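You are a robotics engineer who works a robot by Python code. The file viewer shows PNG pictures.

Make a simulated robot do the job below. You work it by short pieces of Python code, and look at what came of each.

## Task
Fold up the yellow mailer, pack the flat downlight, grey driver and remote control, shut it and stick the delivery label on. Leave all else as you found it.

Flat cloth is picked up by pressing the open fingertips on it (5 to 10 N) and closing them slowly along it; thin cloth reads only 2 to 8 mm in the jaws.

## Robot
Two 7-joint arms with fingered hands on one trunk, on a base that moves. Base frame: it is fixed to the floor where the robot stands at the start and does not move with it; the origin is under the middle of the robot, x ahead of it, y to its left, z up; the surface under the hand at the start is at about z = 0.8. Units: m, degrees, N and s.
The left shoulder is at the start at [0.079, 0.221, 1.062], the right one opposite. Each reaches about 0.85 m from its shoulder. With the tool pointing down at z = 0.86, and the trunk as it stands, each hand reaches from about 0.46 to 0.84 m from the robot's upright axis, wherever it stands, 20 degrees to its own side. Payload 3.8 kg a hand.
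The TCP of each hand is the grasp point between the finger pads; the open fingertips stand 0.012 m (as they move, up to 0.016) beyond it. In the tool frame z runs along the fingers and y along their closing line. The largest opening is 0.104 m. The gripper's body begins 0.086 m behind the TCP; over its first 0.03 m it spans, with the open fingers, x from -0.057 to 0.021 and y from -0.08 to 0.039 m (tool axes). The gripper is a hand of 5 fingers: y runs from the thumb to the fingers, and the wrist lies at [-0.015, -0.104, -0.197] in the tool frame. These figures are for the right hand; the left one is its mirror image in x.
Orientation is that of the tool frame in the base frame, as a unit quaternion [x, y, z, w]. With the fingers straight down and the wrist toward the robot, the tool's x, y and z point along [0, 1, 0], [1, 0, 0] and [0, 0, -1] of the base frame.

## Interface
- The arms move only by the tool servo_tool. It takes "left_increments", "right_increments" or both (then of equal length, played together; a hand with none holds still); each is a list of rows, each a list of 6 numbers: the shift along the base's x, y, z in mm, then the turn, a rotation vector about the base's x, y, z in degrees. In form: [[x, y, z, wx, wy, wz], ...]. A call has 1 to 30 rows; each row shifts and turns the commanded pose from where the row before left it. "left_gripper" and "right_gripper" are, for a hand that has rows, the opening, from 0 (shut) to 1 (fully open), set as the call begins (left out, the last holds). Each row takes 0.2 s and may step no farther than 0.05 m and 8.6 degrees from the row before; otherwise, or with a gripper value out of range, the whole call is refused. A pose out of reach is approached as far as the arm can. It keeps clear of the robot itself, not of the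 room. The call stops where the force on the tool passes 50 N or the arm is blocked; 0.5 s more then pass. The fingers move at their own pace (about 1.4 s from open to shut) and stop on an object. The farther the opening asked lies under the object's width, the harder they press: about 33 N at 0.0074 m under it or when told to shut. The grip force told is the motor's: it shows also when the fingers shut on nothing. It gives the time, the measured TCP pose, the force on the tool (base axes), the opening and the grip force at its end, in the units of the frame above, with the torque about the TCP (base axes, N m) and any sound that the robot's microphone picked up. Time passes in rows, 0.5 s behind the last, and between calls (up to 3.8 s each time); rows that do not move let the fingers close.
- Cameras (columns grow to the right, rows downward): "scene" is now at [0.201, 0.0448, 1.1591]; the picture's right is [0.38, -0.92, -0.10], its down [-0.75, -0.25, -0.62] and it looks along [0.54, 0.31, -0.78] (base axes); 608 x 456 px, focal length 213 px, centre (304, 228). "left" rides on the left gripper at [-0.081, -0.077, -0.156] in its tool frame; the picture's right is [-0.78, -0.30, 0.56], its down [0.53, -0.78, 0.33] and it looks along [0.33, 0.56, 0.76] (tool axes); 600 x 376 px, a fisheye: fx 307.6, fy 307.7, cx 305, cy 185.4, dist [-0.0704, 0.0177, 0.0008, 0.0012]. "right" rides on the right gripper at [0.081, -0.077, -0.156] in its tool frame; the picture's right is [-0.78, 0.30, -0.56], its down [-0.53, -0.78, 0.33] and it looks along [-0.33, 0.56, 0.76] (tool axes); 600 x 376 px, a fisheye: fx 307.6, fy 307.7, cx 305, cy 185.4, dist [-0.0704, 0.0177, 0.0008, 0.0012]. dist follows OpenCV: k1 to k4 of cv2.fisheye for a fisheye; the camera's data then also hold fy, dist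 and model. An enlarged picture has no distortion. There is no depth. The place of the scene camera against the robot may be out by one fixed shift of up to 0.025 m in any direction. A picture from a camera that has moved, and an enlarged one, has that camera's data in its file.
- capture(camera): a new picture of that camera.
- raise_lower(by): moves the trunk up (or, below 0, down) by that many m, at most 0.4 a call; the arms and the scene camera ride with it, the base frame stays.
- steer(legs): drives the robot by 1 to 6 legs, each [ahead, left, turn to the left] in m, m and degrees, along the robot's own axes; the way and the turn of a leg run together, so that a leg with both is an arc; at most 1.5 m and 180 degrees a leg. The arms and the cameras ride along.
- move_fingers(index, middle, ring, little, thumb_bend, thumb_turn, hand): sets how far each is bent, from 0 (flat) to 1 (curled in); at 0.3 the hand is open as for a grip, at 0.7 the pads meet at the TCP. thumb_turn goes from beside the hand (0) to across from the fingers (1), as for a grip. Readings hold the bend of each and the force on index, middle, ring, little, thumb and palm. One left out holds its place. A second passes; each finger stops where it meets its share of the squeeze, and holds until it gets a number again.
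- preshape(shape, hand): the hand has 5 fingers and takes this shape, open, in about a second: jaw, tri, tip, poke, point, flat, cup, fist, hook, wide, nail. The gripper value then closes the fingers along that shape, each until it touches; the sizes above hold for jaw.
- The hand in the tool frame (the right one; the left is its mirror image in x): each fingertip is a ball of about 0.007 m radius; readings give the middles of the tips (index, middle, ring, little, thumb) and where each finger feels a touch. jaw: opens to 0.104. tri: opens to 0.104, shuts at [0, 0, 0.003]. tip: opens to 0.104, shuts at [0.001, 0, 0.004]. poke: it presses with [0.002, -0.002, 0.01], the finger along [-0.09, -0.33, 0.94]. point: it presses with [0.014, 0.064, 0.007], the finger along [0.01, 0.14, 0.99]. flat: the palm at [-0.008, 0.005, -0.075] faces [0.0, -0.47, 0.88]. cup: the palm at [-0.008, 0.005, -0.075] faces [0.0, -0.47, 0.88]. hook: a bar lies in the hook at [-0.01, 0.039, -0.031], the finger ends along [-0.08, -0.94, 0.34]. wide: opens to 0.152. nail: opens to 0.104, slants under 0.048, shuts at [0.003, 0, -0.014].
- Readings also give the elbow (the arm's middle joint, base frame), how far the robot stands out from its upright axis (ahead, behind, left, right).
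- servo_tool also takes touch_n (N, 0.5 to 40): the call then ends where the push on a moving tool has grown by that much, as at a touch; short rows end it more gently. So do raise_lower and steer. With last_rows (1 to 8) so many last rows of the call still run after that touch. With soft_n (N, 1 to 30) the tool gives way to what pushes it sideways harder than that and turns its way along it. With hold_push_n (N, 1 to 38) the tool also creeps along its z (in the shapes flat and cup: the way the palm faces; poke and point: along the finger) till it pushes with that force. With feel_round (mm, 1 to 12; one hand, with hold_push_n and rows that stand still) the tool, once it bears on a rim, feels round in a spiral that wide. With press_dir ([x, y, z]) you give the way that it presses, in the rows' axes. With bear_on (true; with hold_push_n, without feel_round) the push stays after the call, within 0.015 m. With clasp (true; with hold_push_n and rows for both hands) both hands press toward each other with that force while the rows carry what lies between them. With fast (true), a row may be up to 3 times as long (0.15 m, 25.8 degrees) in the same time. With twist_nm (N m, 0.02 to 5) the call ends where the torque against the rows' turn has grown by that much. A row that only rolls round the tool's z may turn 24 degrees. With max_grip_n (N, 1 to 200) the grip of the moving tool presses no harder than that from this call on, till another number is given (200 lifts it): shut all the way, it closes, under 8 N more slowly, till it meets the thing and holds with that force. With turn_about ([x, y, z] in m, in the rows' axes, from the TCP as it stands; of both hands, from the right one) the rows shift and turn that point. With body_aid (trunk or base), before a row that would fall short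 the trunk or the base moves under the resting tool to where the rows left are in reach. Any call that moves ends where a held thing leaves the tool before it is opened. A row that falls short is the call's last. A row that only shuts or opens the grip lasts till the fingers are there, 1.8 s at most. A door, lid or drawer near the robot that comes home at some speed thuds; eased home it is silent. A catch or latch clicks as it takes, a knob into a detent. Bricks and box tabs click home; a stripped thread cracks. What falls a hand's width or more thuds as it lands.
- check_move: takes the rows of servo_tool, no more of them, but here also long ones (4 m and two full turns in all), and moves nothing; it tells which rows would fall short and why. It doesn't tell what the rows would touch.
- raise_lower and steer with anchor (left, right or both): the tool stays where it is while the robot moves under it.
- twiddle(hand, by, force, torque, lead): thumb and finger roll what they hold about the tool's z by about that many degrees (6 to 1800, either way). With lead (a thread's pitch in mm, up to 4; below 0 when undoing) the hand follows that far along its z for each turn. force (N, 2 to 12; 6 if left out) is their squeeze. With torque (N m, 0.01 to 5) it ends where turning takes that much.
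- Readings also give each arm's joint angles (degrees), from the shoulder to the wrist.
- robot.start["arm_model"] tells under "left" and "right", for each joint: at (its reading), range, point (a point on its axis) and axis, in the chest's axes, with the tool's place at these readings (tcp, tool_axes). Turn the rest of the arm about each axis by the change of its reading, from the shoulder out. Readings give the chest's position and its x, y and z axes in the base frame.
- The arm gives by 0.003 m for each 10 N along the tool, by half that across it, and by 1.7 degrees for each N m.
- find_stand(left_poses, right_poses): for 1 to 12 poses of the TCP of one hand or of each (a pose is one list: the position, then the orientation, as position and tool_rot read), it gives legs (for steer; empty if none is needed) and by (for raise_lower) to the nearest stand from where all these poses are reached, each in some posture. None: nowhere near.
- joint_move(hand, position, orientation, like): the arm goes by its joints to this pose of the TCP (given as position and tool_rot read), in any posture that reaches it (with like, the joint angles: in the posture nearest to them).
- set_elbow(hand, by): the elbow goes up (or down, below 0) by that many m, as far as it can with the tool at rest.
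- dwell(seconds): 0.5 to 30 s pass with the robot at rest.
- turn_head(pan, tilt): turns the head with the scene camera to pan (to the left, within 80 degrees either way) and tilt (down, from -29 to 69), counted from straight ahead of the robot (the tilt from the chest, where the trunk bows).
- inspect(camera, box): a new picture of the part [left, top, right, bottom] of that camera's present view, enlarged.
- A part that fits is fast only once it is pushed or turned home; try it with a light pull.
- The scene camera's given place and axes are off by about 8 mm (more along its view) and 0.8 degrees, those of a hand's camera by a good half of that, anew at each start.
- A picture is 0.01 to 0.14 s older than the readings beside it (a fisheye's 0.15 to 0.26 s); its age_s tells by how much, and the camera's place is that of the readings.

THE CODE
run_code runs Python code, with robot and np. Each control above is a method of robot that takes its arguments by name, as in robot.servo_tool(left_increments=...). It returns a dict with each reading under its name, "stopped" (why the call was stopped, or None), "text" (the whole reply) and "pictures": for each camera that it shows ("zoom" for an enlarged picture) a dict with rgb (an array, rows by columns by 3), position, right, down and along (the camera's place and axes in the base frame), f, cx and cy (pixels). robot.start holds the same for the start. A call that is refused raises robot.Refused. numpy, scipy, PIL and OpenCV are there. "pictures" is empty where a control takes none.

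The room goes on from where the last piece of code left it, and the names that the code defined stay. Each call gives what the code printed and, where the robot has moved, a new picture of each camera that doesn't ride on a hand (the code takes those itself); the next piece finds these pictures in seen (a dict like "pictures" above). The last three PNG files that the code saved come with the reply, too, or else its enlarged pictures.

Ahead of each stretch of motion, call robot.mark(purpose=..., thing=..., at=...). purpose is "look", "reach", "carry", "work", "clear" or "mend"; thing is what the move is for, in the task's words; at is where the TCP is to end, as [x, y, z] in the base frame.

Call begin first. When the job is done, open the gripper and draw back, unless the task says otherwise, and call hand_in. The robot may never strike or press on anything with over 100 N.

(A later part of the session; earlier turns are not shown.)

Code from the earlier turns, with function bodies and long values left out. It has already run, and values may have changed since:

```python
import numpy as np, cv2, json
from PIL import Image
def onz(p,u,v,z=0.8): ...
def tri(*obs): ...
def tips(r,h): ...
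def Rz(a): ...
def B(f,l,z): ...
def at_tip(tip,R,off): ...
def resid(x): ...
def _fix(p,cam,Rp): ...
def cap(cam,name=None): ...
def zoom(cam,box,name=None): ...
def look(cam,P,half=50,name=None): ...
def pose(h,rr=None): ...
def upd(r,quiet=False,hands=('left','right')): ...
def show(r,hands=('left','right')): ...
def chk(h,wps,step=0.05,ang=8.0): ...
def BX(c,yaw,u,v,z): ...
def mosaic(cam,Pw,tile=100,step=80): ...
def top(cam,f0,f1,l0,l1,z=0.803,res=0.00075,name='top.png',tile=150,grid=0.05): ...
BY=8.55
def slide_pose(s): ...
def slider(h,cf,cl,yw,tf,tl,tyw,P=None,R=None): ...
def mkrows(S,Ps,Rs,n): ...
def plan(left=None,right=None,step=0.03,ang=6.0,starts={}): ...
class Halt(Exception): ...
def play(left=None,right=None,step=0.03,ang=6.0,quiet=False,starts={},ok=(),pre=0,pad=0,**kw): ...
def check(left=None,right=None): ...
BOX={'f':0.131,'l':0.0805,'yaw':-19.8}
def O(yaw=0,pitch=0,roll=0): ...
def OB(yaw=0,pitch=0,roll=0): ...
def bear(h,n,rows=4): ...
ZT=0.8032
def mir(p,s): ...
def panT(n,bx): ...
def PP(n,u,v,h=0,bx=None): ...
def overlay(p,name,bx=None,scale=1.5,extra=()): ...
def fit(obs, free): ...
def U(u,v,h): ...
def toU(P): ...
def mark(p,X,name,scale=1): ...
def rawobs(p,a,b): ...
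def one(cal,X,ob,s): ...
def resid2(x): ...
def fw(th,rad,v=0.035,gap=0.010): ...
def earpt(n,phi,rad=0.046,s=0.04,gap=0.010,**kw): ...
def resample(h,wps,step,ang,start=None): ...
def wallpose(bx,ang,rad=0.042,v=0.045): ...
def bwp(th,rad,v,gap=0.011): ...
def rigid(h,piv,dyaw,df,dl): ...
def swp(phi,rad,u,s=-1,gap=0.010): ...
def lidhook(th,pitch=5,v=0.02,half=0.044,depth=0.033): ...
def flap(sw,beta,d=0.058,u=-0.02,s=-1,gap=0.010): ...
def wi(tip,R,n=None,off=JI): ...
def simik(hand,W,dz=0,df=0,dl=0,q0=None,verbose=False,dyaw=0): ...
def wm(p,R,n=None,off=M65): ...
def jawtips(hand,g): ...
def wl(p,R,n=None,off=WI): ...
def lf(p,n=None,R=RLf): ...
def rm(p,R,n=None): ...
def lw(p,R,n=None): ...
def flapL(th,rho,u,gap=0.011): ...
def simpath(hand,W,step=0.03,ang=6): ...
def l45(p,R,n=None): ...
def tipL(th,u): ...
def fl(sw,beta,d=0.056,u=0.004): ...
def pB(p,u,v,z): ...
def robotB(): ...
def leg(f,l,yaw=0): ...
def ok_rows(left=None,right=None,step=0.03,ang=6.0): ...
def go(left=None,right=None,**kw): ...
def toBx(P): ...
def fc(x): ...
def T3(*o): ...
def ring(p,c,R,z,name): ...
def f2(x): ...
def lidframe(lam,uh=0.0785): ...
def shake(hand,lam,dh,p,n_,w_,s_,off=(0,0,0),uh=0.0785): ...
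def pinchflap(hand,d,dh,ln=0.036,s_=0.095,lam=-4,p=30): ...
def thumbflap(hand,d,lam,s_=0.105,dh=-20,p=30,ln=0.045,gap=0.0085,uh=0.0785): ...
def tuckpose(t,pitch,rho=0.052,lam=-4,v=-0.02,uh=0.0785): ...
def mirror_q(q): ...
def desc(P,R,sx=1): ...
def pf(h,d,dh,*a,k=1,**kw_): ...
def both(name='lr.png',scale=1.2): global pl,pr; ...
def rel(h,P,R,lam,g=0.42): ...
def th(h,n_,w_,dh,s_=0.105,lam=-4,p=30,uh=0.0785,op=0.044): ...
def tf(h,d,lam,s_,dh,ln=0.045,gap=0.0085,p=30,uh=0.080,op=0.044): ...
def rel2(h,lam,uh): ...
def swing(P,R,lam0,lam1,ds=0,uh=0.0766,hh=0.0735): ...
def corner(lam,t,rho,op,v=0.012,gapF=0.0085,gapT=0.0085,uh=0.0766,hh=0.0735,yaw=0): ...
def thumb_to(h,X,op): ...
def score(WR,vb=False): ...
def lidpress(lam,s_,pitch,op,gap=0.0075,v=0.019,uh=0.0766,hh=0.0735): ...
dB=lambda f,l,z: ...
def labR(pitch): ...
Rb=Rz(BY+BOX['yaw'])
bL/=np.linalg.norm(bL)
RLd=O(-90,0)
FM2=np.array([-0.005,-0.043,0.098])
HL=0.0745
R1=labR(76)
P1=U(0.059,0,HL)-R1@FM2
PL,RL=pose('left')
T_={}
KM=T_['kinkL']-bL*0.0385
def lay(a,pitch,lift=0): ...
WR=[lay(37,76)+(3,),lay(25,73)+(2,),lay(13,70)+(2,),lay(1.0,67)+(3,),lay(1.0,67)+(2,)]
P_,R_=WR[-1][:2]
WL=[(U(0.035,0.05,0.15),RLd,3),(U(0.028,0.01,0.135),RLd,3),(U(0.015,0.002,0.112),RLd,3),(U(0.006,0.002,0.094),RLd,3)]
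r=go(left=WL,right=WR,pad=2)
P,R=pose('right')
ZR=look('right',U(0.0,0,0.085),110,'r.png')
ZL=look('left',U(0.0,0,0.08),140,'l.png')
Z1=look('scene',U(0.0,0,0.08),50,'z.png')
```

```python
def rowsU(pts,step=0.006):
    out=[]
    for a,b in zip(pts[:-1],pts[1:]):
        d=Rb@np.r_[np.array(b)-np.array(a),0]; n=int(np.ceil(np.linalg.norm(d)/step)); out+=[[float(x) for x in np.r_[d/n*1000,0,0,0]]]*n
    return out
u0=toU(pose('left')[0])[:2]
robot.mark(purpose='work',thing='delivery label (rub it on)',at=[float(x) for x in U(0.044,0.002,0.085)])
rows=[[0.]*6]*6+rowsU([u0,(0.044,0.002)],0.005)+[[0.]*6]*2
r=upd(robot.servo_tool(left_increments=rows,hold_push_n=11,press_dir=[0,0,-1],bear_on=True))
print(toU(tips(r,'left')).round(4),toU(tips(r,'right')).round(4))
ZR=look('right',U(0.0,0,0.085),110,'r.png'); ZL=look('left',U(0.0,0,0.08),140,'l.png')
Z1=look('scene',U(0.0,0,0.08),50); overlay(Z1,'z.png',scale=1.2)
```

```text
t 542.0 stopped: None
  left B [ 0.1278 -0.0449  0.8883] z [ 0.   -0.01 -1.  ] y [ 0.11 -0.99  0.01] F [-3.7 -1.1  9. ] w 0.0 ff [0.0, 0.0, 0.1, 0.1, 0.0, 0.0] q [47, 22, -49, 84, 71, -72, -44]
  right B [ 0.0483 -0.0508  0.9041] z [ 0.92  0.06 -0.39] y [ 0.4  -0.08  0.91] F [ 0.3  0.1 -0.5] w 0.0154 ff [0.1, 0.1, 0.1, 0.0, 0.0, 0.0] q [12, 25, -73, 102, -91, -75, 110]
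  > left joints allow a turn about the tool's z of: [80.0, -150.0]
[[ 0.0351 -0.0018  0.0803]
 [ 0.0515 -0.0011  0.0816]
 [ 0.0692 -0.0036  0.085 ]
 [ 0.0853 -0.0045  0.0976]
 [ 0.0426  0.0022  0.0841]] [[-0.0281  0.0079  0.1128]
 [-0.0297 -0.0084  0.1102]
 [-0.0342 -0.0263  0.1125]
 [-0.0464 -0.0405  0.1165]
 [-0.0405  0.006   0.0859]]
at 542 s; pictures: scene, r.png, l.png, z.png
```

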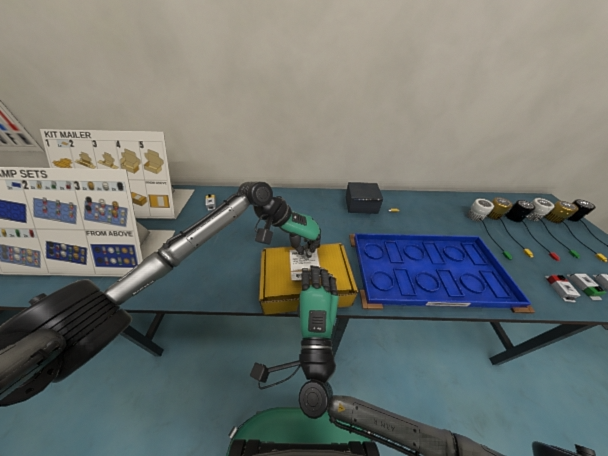

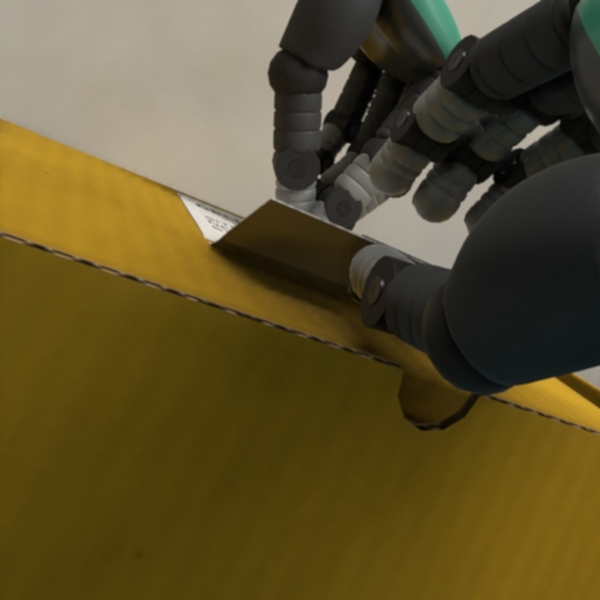

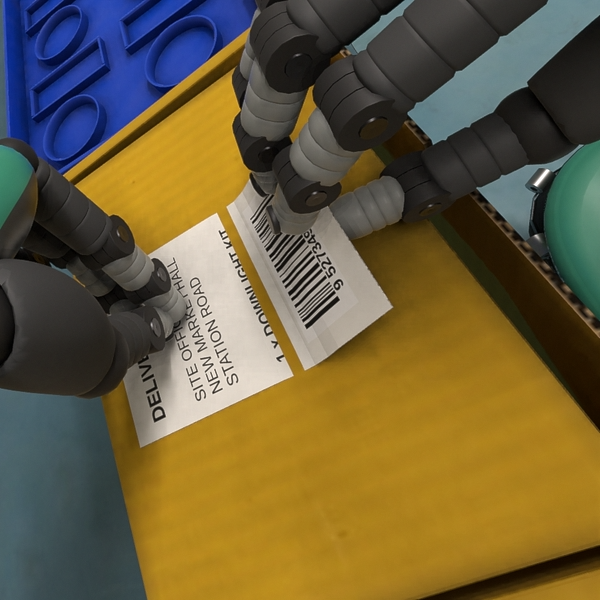

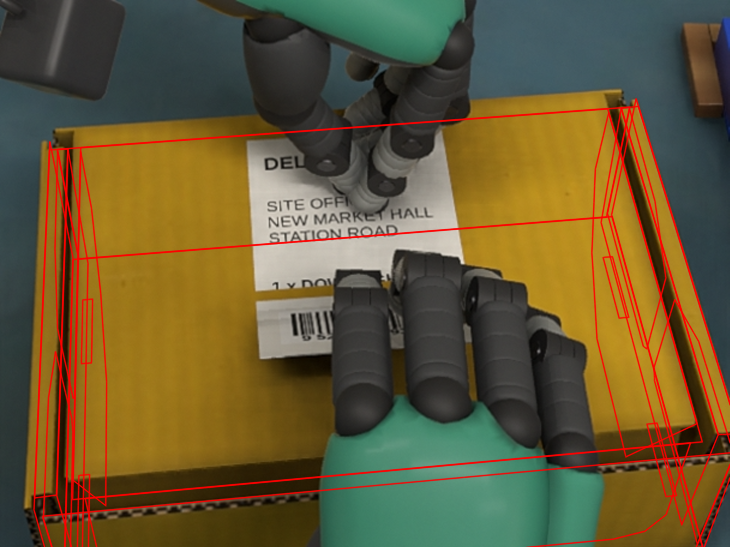

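```python
P,R=pose('right')
WR=[(P+Rb@np.array([-0.012,0,0.002]),R,3),(P+Rb@np.array([-0.03,0,0.006]),R,4)]
robot.mark(purpose='clear',thing='delivery label',at=[float(x) for x in WR[-1][0]])
r=go(right=WR,touch_n=3,ok=('',),pad=2); show(r)
print(toU(tips(r,'right')).round(4))
ZR=look('right',U(-0.02,0,0.085),110,'r.png'); ZL=look('left',U(0.0,0,0.08),140,'l.png')
Z1=look('scene',U(0.0,0,0.08),50); overlay(Z1,'z.png',scale=1.2)
```

```text
t 544.8 stopped: None
  right B [ 0.0184 -0.056   0.9084] z [ 0.92  0.06 -0.39] y [ 0.39 -0.08  0.92] F [-0.7 -0.4 -0.4] w 0.0154 ff [0.1, 0.0, 0.0, 0.1, 0.1, 0.1] q [9, 27, -75, 106, -94, -77, 109]
  > right joints allow a turn about the tool's z of: [80.0, -280.0]
t 544.8 stopped: None
  left B [ 0.1283 -0.0448  0.8882] z [ 0.   -0.01 -1.  ] y [ 0.11 -0.99  0.01] F [-4.6 -0.3 10.5] w 0.0 ff [0.0, 0.0, 0.0, 0.1, 0.0, 0.0] q [47, 22, -49, 83, 71, -72, -44]
  right B [ 0.0184 -0.056   0.9084] z [ 0.92  0.06 -0.39] y [ 0.39 -0.08  0.92] F [-0.7 -0.4 -0.4] w 0.0154 ff [0.1, 0.0, 0.0, 0.1, 0.1, 0.1] q [9, 27, -75, 106, -94, -77, 109]
  > right joints allow a turn about the tool's z of: [80.0, -280.0]
[[-0.0584  0.0061  0.1172]
 [-0.0599 -0.0102  0.1145]
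 [-0.0644 -0.0281  0.1168]
 [-0.0766 -0.0423  0.1208]
 [-0.0707  0.0042  0.0902]]
at 545 s; pictures: scene, r.png, l.png, z.png
```

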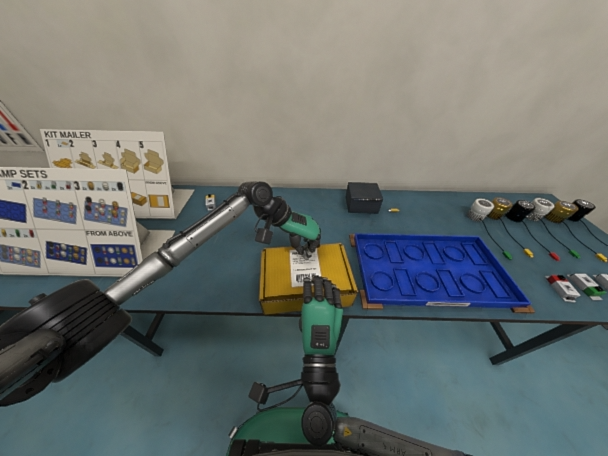

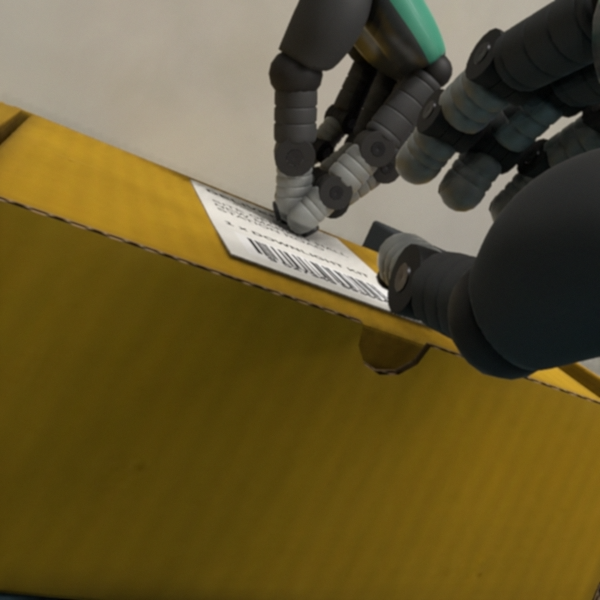

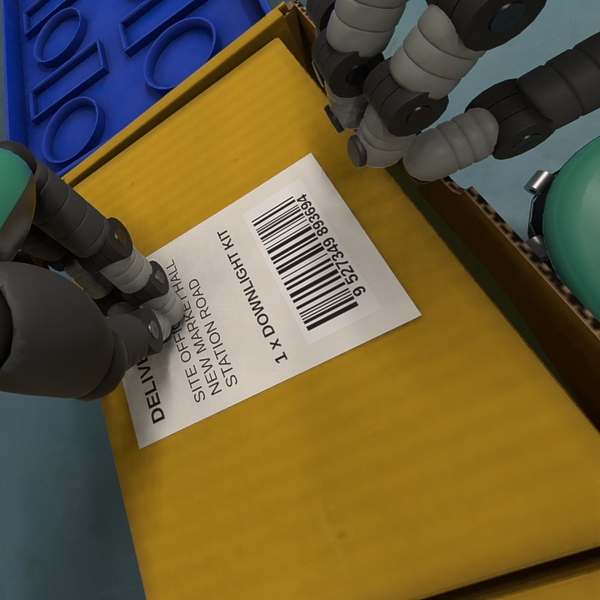

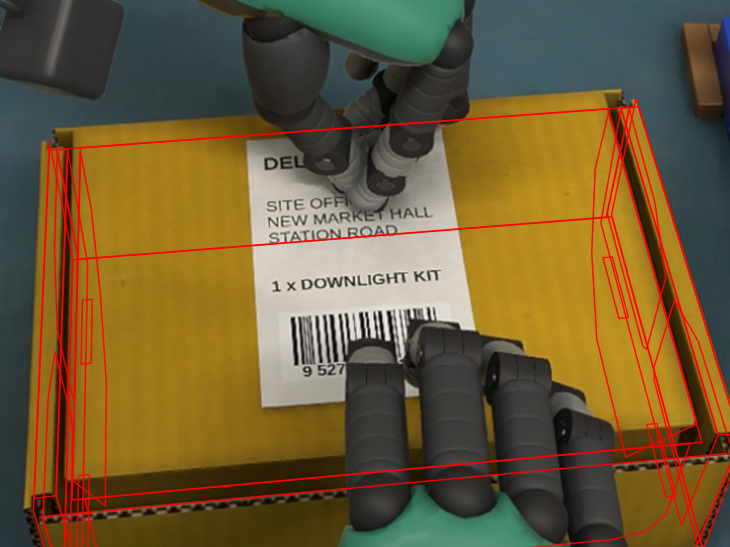

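```python
P,R=pose('right'); RP=O(0,50)
WR=[(U(-0.112,0,0.10),O(0,60)),(U(-0.116,0.002,0.05),RP),(U(-0.1025,0.003,0.042),RP,2)]
print(simik('right',simpath('right',WR+[(U(-0.055,0.003,0.042),RP)])).round(0).astype(int))
robot.mark(purpose='reach',thing='front wall of the yellow mailer (steady it)',at=[float(x) for x in WR[-1][0]])
r=go(right=WR,step=0.025,pad=1); show(r,('left',))
print(toU(tips(r,'right')).round(4))
u0=toU(pose('left')[0])[:2]
pts=[u0,(0.063,0.004),(0.063,0.028),(0.063,-0.024),(0.025,-0.024),(0.025,0.028),(-0.008,0.028),(-0.008,-0.024),(-0.036,-0.024),(-0.041,-0.018),(-0.042,0.028)]
rows=rowsU(pts,0.0135); print(len(rows))
ZL=look('left',U(-0.03,0,0.07),150,'l.png'); ZR=look('right',U(-0.07,0,0.05),130,'r.png')
```

```text
[[  7  31 -76 111 -92 -75 105   0   0]
 [  6  35 -77 116 -90 -73 100   0   0]
 [  5  35 -77 115 -85 -72  99   0   0]
 [  5  34 -76 114 -81 -70  99   0   0]
 [  5  33 -76 112 -80 -70  99   0   0]
 [  6  33 -76 111 -80 -69 100   0   0]
 [  8  31 -74 109 -78 -67  99   0   0]
 [ 10  30 -72 107 -75 -65  99   0   0]]
t 546.2 stopped: None
  right B [-0.0152 -0.0599  0.8442] z [ 0.76  0.09 -0.64] y [0.64 0.08 0.76] F [ 0.6  0.5 -0.1] w 0.0154 ff [0.0, 0.1, 0.1, 0.0, 0.1, 0.0] q [6, 33, -75, 111, -80, -69, 99]
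  > right joints allow a turn about the tool's z of: [70.0, -300.0]
t 546.2 stopped: None
  left B [ 0.1288 -0.0454  0.8882] z [ 0.   -0.01 -1.  ] y [ 0.11 -0.99  0.01] F [-4.1 -0.1 11.4] w 0.0 ff [0.1, 0.0, 0.0, 0.1, 0.0, 0.1] q [47, 22, -49, 84, 71, -72, -44]
  > right joints allow a turn about the tool's z of: [70.0, -300.0]
[[-0.0897  0.0082  0.0492]
 [-0.09   -0.0084  0.0483]
 [-0.0914 -0.0263  0.0532]
 [-0.1002 -0.0411  0.0617]
 [-0.1091  0.0023  0.0275]]
30
at 546 s; pictures: scene, l.png, r.png
```

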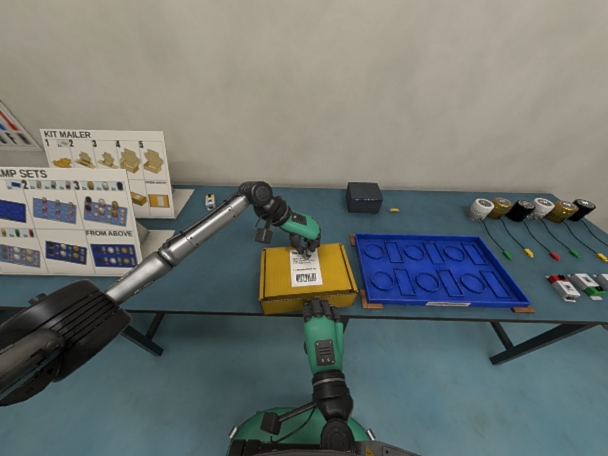

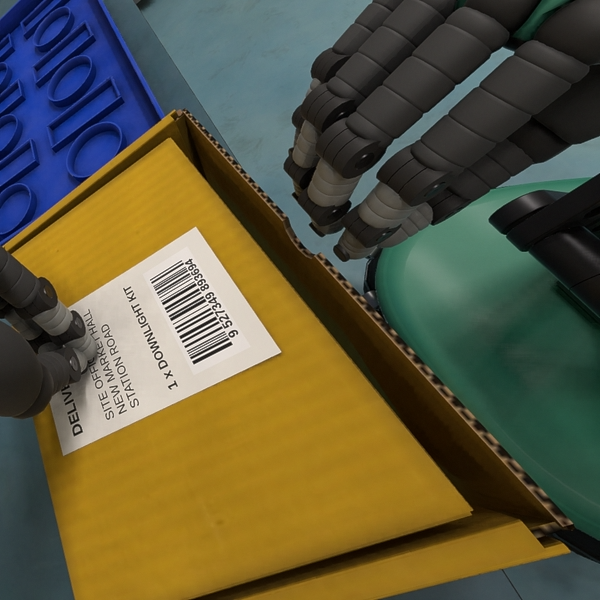

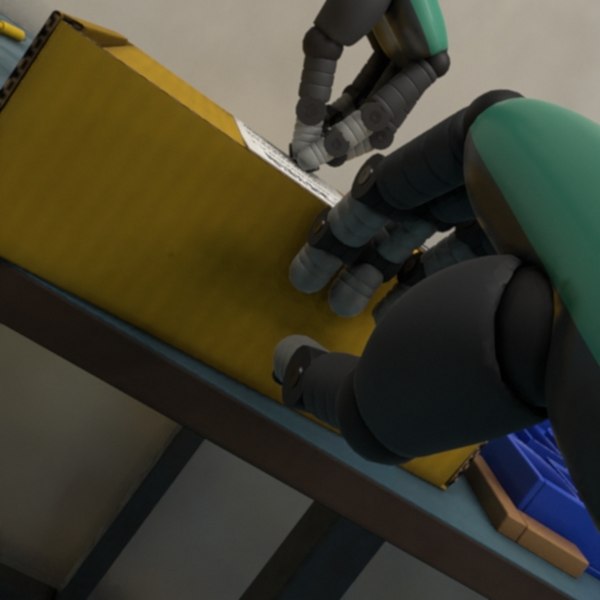

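```python
robot.mark(purpose='work',thing='delivery label (rub it on)',at=[float(x) for x in U(-0.042,0.028,0.083)])
r=upd(robot.servo_tool(left_increments=rows,hold_push_n=9,press_dir=[0,0,-1]))
print(toU(tips(r,'left')).round(4),toU(tips(r,'right')).round(4))
ZL=look('left',U(-0.02,0,0.07),170,'l.png'); ZR=look('right',U(-0.07,0,0.05),130,'r.png')
Z1=look('scene',U(0.0,0,0.06),58); overlay(Z1,'z.png',scale=1.3)
```

```text
t 552.7 stopped: None
  left B [ 0.0428 -0.0281  0.8857] z [ 0.01 -0.01 -1.  ] y [ 0.11 -0.99  0.01] F [-0.3 -3.6  9. ] w 0.0 ff [0.0, 0.1, 0.0, 0.0, 0.1, 0.0] q [35, 34, -48, 107, 67, -70, -35]
  right B [-0.0147 -0.0597  0.8442] z [ 0.76  0.09 -0.65] y [0.64 0.08 0.76] F [ 0.6 -0.2 -0.5] w 0.0159 ff [0.0, 0.1, 0.0, 0.0, 0.0, 0.0] q [6, 33, -75, 111, -80, -69, 99]
  > left joints allow a turn about the tool's z of: [160.0, -140.0]
[[-0.047   0.0247  0.0781]
 [-0.0311  0.0254  0.0791]
 [-0.0138  0.0263  0.0829]
 [ 0.0022  0.0267  0.0942]
 [-0.0396  0.026   0.0825]] [[-0.0891  0.0083  0.0492]
 [-0.0894 -0.0082  0.0483]
 [-0.0905 -0.0249  0.0513]
 [-0.0996 -0.0409  0.0618]
 [-0.1085  0.0025  0.0275]]
at 554 s; pictures: scene, l.png, r.png, z.png
```

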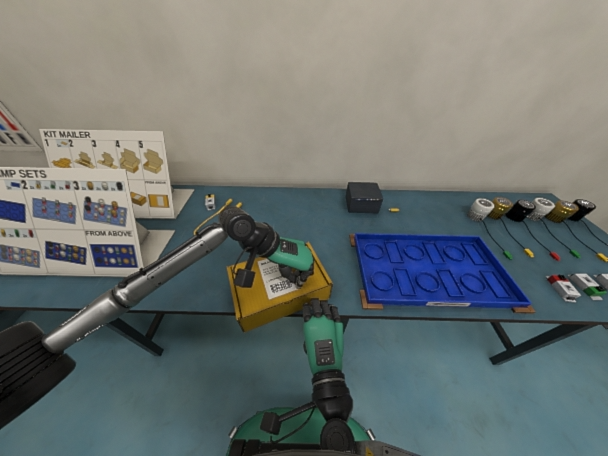

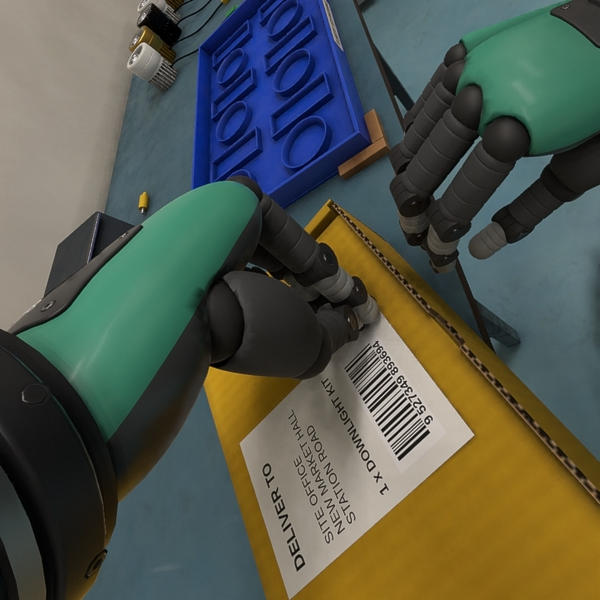

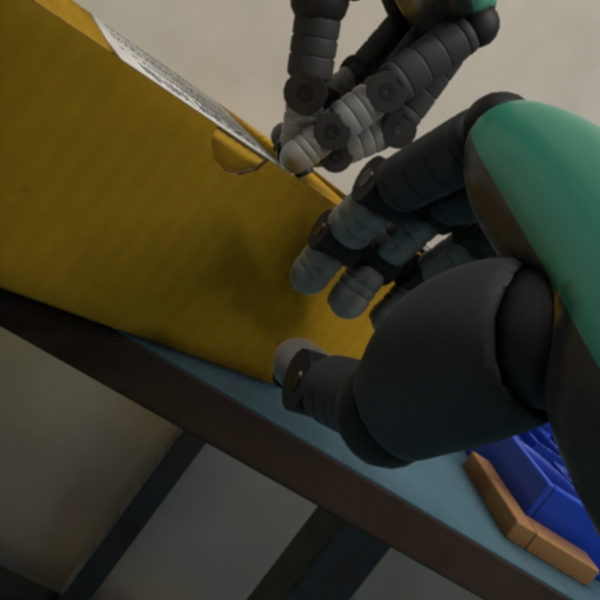

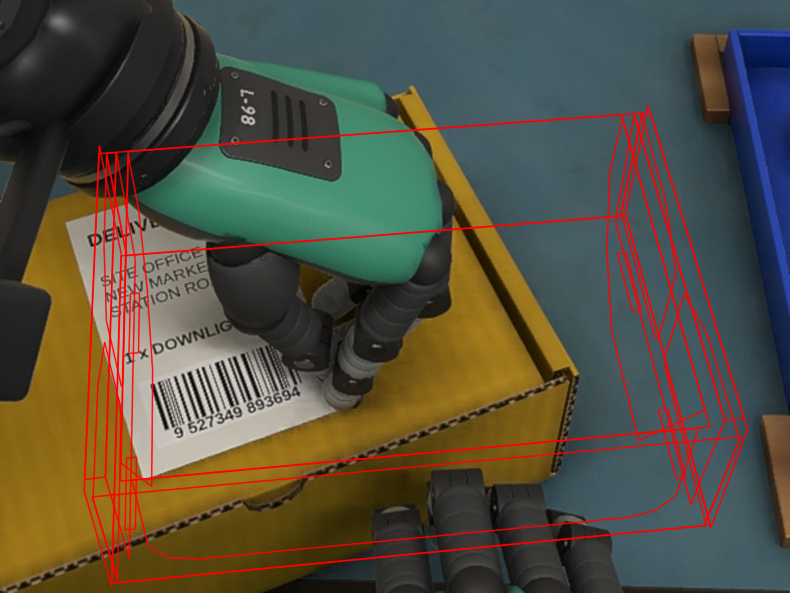

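```python
Z2=zoom('scene',[215,230,355,335]); Image.fromarray(Z2['rgb']).resize((1216,912),Image.BICUBIC).save('z.png')
pl=cap('left','l.png'); pr=cap('right','r.png')
```

```text
at 557 s; pictures: z.png, l.png, r.png
```

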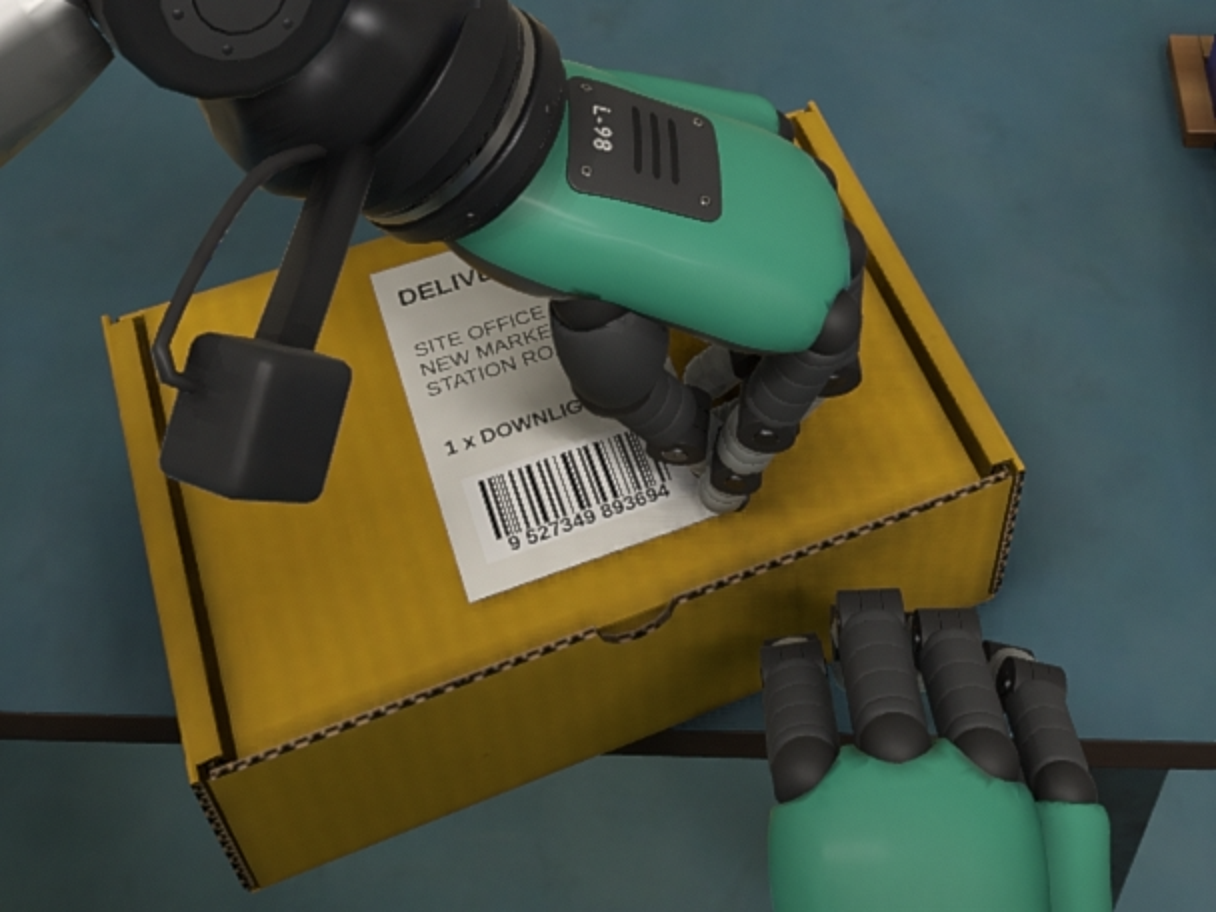

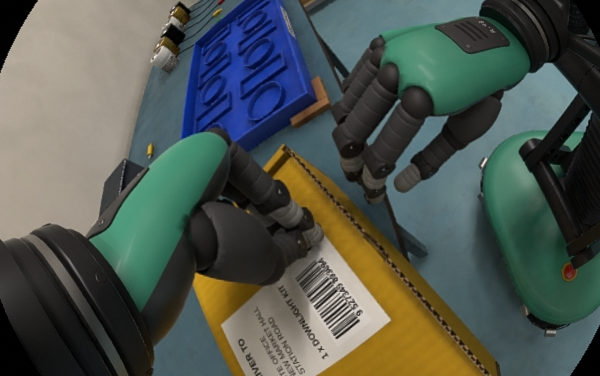

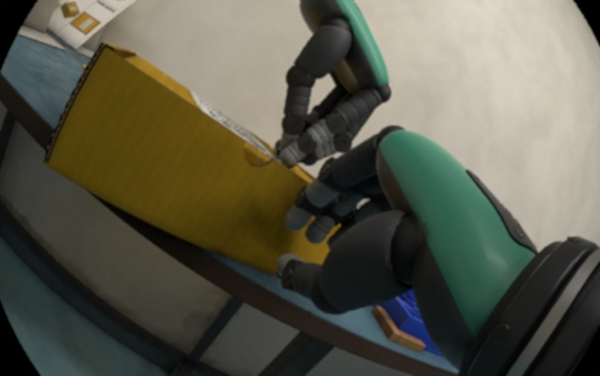

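```python
k=0.5; BOLD=dict(BOX)
obs=[(Z2,'fw',-0.149,0.113,206*k,779*k),(Z2,'fw',-0.149,-0.113,1016*k,472*k),(Z2,'fw',-0.0745,0.113,254*k,888*k),(Z2,'fw',-0.0745,-0.113,994*k,594*k),(Z2,'bw',0.148,0.113,112*k,320*k),(Z2,'bw',0.148,-0.113,804*k,108*k),
     (pr,'fw',-0.149,0.113,104,45),(pr,'fw',-0.0745,0.113,47,163),(pl,'fw',-0.149,-0.113,285,147)]
BOX.update(f=0.075,l=0.01,yaw=22); fit(obs,['f','l','yaw','fw','bw']); Rb=Rz(BY+BOX['yaw'])
print([toBx(U(u,v,0)).round(3) for u,v in ((-0.076,0.117),(-0.076,-0.117),(0.076,0.117),(0.076,-0.117))])
print('label',[toU(onz(Z2,a*k,b*k,ZT+0.0735)).round(4) for a,b in ((371,275),(471,602))])
print('L',toU(tips(r,'left')).round(4)); print('R',toU(tips(r,'right')).round(4))
overlay(Z2,'z.png')
```

```text
{'f': 0.0687, 'l': 0.021, 'yaw': 23.2, 'fw': 89.8, 'bw': 89.9} res mm [0.7 2.1 2.5 3.  1.8 0.8 3.  2.  2. ]
[array([-0.047,  0.099,  0.803]), array([ 0.045, -0.116,  0.803]), array([0.092, 0.159, 0.803]), array([ 0.185, -0.056,  0.803])]
label [array([0.0624, 0.0382, 0.0735]), array([-0.0538,  0.0394,  0.0735])]
L [[-0.0501 -0.0355  0.0781]
 [-0.0346 -0.0394  0.0791]
 [-0.0178 -0.0434  0.0829]
 [-0.0024 -0.0476  0.0942]
 [-0.0426 -0.0363  0.0825]]
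R [[-0.0952 -0.0391  0.0492]
 [-0.1002 -0.0548  0.0483]
 [-0.106  -0.0705  0.0513]
 [-0.1193 -0.0832  0.0618]
 [-0.1154 -0.0391  0.0275]]
at 557 s; pictures: z.png
```

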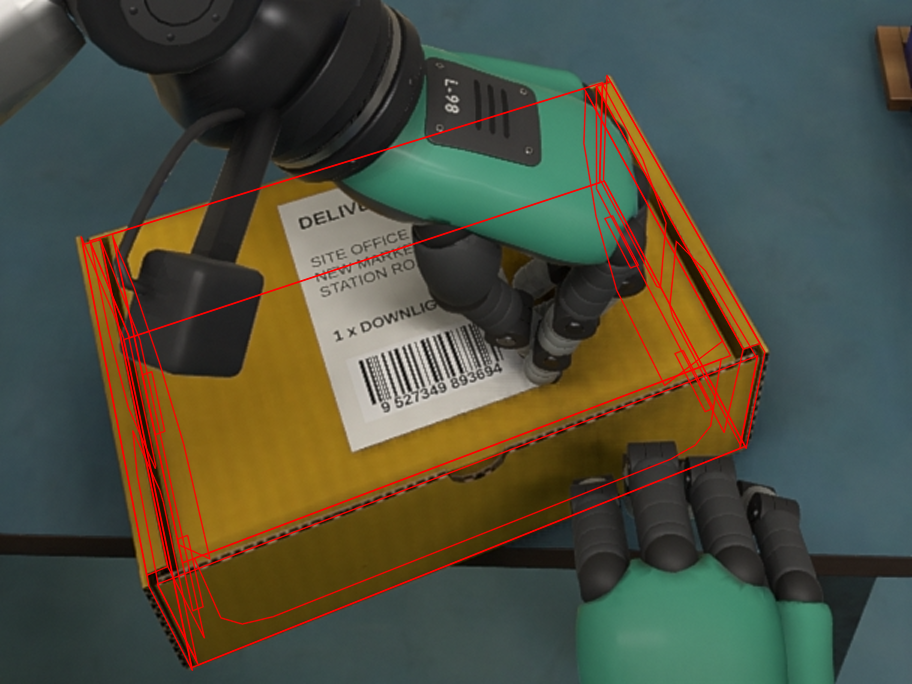

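```python
RP2=OB(8,50); IDX=np.array([0.0058,0.0141,0.004])
c0=U(-0.0775-0.009-0.008,0.07,0.047)
print(toBx(c0))
P,R=pose('right')
WR=[(P+dB(-0.02,0.02,0),RP2),(at_tip(U(-0.103,0.03,0.047),RP2,IDX),RP2),(at_tip(c0,RP2,IDX),RP2)]
PUSH1=[(at_tip(c0+dB(0.055,0,0),RP2,IDX),RP2)]
PL,RL=pose('left')
WL=[(PL+np.array([0,0,0.025]),RL,2),(B(0.15,0.02,0.94),OB(-85,0))]
print(simik('right',simpath('right',WR+PUSH1)).round(0).astype(int))
for w in WR: print(toBx(w[0]).round(3),toBx(w[0]+w[1]@np.array([0.081,-0.077,-0.156])).round(3))
check(WL,WR); check(right=WR+PUSH1)
```

```text
[-0.0457  0.048   0.8502]
[[  5  31 -78 110 -82 -70  99   0   0]
 [  4  26 -79 107 -83 -71  97   0   0]
 [  4  21 -80 104 -84 -72  96   0   0]
 [  4  16 -81 100 -85 -73  95   0   0]
 [  6  15 -79  99 -83 -70  95   0   0]
 [  9  15 -77  97 -80 -68  95   0   0]]
[-0.035 -0.04   0.844] [-0.213  0.017  0.885]
[-0.049  0.001  0.842] [-0.228  0.057  0.883]
[-0.057  0.041  0.842] [-0.236  0.097  0.883]
every row is in reach
every row is in reach
at 559 s; pictures: scene
```

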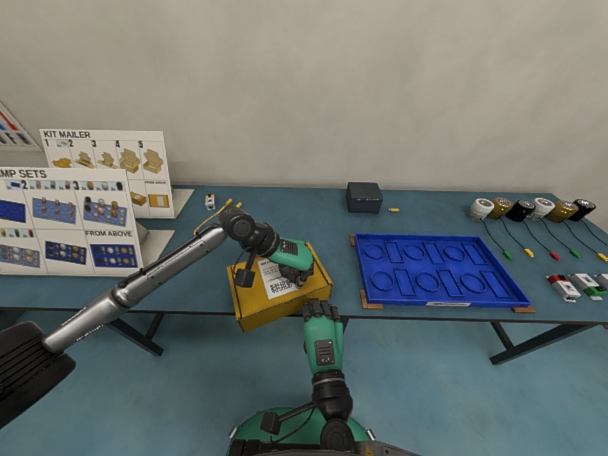

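```python
robot.mark(purpose='mend',thing='yellow mailer (push it back from the bench edge)',at=[float(x) for x in PUSH1[-1][0]])
WLx=[WL[0],WL[1]+(5,),WL[1]+(6,)]
WRx=[WR[0]+(2,),WR[1]+(2,),WR[2]+(2,),PUSH1[0]+(7,)]
r=go(left=WLx,right=WRx,pad=2)
Z2=zoom('scene',[215,220,355,325]); Image.fromarray(Z2['rgb']).resize((1216,912),Image.BICUBIC).save('z.png')
ZL=look('left',B(0.09,0.02,0.87),170,'l.png'); pr=cap('right','r.png')
```

```text
t 563.8 stopped: None
  left B [0.151  0.0256 0.934 ] z [-0.  0. -1.] y [ 0.09 -1.   -0.  ] F [ 0.7 -0.8 -0.3] w 0.0 ff [0.0, 0.0, 0.0, 0.0, 0.0, 0.0] q [50, 28, -43, 83, 78, -80, -50]
  right B [-0.0009  0.0421  0.8442] z [ 0.76  0.11 -0.64] y [0.64 0.09 0.76] F [-0.1 -1.   0.8] w 0.016 ff [0.1, 0.0, 0.1, 0.0, 0.0, 0.0] q [15, 16, -83, 98, -75, -73, 96]
  > left joints allow a turn about the tool's z of: [120.0, -130.0]
  > right joints allow a turn about the tool's z of: [40.0, -280.0]
at 564 s; pictures: scene, z.png, l.png, r.png
```

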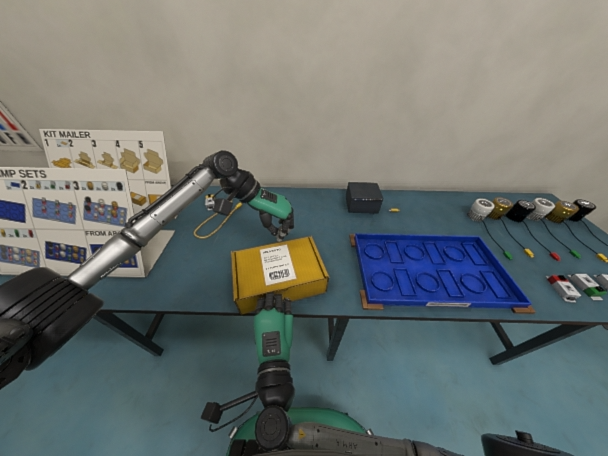

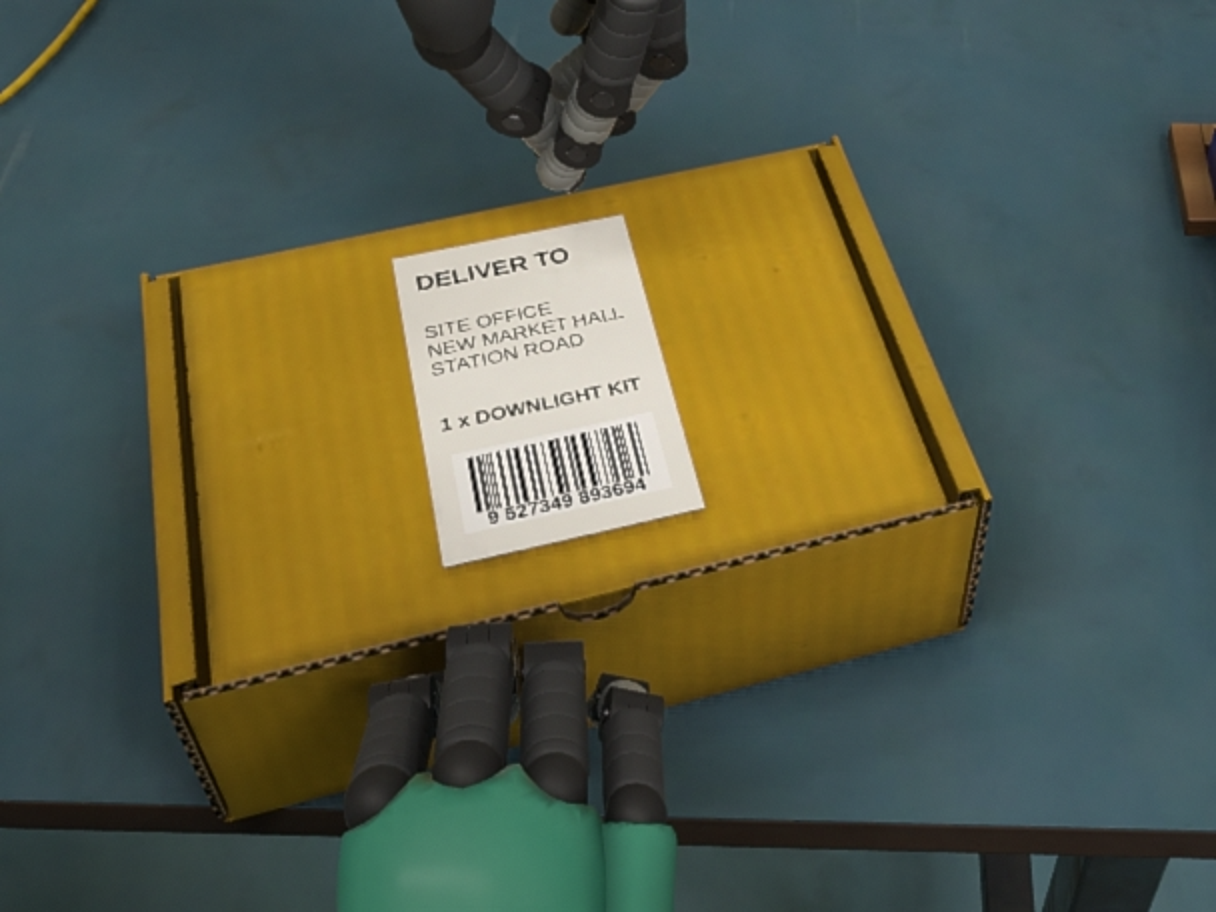

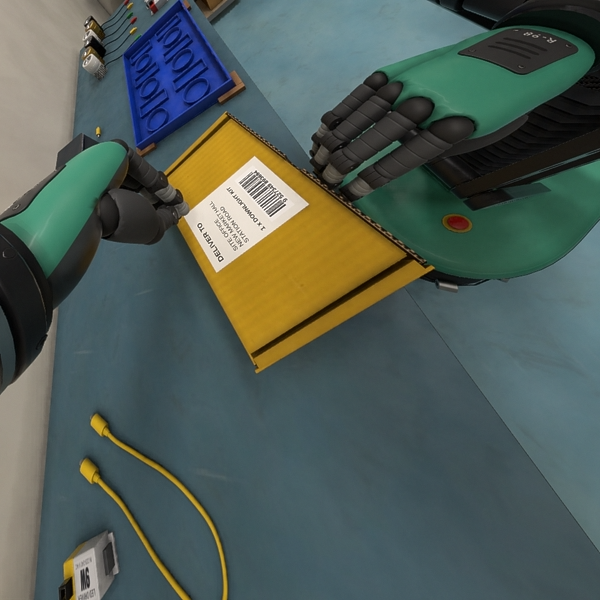

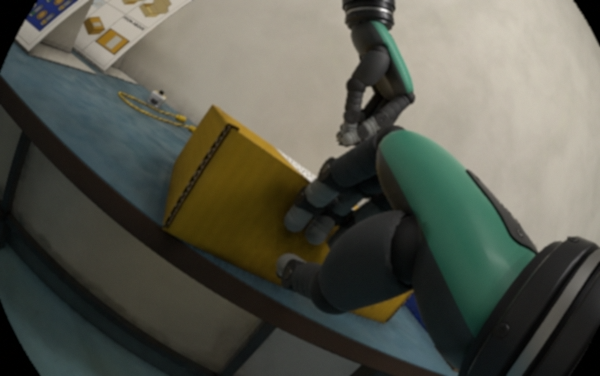

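```python
P,R=pose('right'); PL,RL=pose('left')
W=[(P+dB(0.055,0.008,0),OB(5,50),7)]
robot.mark(purpose='mend',thing='yellow mailer (push it back from the bench edge)',at=[float(x) for x in W[0][0]])
r=go(right=W,left=[(PL+dB(0.04,0,0),RL,7)],pad=2)
Z2=zoom('scene',[215,210,355,315]); Image.fromarray(Z2['rgb']).resize((1216,912),Image.BICUBIC).save('z.png')
ZL=look('left',B(0.13,0.02,0.87),130,'l.png'); pr=cap('right','r.png')
```

```text
t 565.8 stopped: None
  left B [0.1903 0.0213 0.9335] z [-0.  0. -1.] y [ 0.09 -1.   -0.  ] F [-0.2 -0.6 -0.6] w 0.0 ff [0.0, 0.0, 0.1, 0.1, 0.0, 0.0] q [56, 22, -44, 70, 78, -80, -56]
  right B [0.0544 0.0495 0.8424] z [ 0.76  0.07 -0.64] y [0.64 0.06 0.77] F [-1.3 -0.2 -1. ] w 0.016 ff [0.0, 0.8, 0.0, 0.1, 0.0, 0.0] q [18, 10, -78, 90, -72, -71, 97]
  > left joints allow a turn about the tool's z of: [40.0, -160.0]
  > right joints allow a turn about the tool's z of: [50.0, -300.0]
at 566 s; pictures: scene, z.png, l.png, r.png
```

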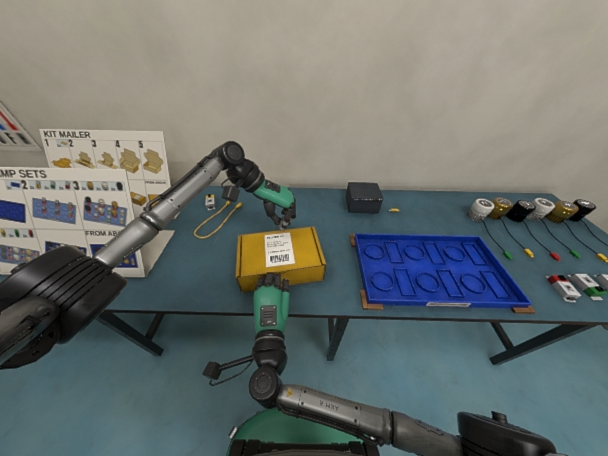

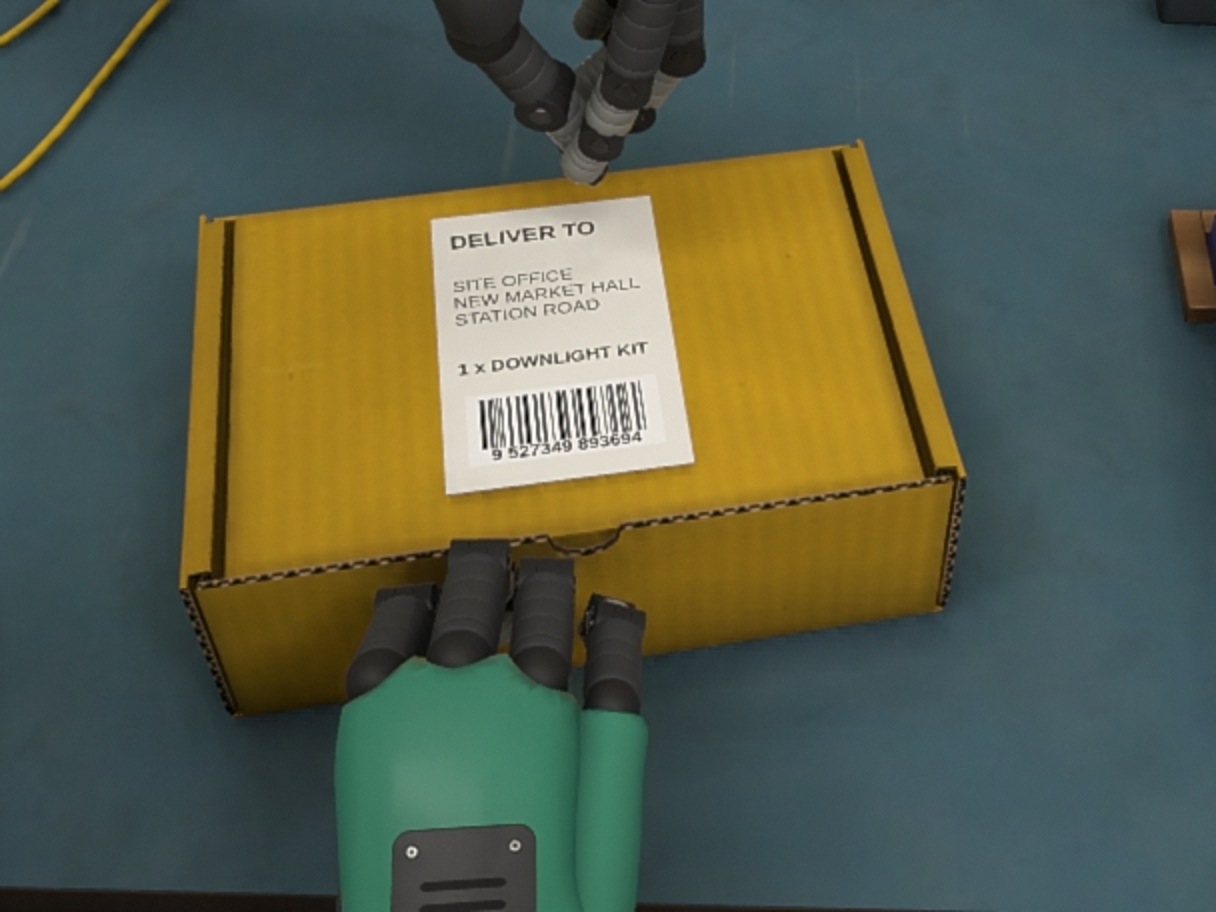

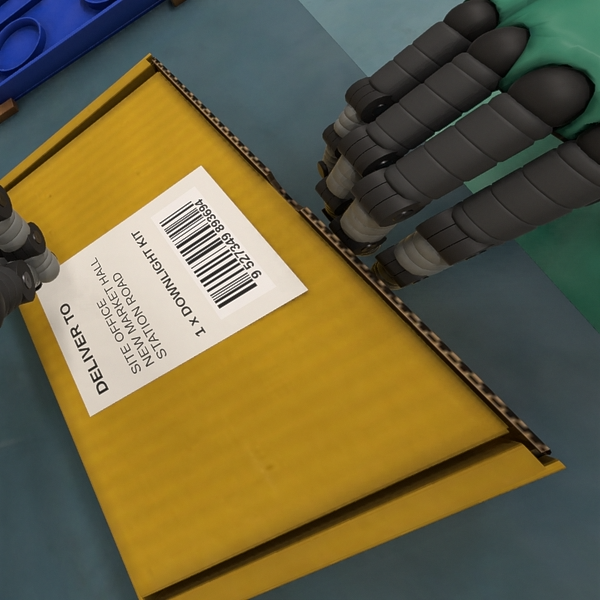

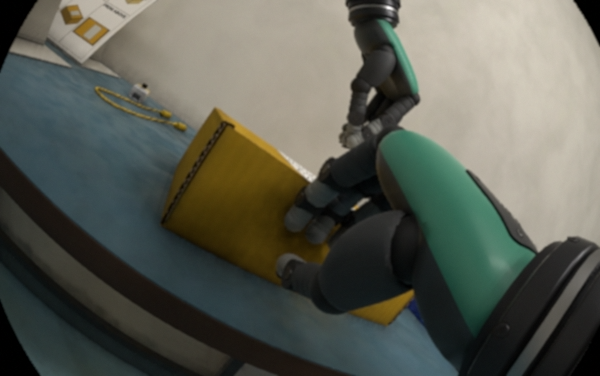

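```python
k=0.5
obs=[(Z2,'fw',-0.149,0.113,192*k,587*k),(Z2,'fw',-0.149,-0.113,958*k,478*k),(Z2,'fw',-0.0745,0.113,238*k,715*k),(Z2,'fw',-0.0745,-0.113,941*k,609*k),(Z2,'bw',0.148,0.113,209*k,219*k),(Z2,'bw',0.148,-0.113,855*k,145*k),
     (pr,'fw',-0.149,0.113,232,126),(pr,'fw',-0.0745,0.113,166,226),(ZL,'fw',-0.149,-0.113,154,61),(ZL,'fw',-0.149,0.113,548,453),(ZL,'lid',0.2927,0.104,510,433)]
BOX.update(f=0.14,l=0.015,yaw=10); fit(obs,['f','l','yaw','fw','bw','lid']); Rb=Rz(BY+BOX['yaw'])
for a,b in (((431,219),(89,416)),((446,494),(308,291)),((694,462),(201,166))):
    X,e=tri((Z2,a[0]*k,a[1]*k),(ZL,*b)); print(toU(X).round(4),e)
print('L',toU(tips(r,'left')).round(4)); print('R',toU(tips(r,'right')).round(4))
Za=look('scene',U(-0.05,0,0.074),24,'a.png'); Zb=look('left',U(-0.04,0.02,0.074),50,'b.png')
```

```text
{'f': 0.1545, 'l': 0.0257, 'yaw': 10.9, 'fw': 91.0, 'bw': 89.3, 'lid': 90.2} res mm [1.9 2.  2.8 1.8 2.3 1.2 2.6 1.1 2.  1.  0.7]
[0.062  0.0384 0.0764] [0.0014, 0.0014]
[-0.0516  0.0399  0.0725] [0.001, 0.001]
[-0.0526 -0.0364  0.0728] [0.0011, 0.0011]
L [[ 0.0276 -0.0126  0.1265]
 [ 0.0456 -0.0163  0.1252]
 [ 0.061  -0.018   0.131 ]
 [ 0.0767 -0.0199  0.1419]
 [ 0.037  -0.0136  0.1305]]
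R [[-0.0811  0.0468  0.0475]
 [-0.0822  0.0304  0.0485]
 [-0.086   0.0139  0.0495]
 [-0.0968 -0.0011  0.0598]
 [-0.1009  0.0431  0.0256]]
at 566 s; pictures: a.png, b.png
```

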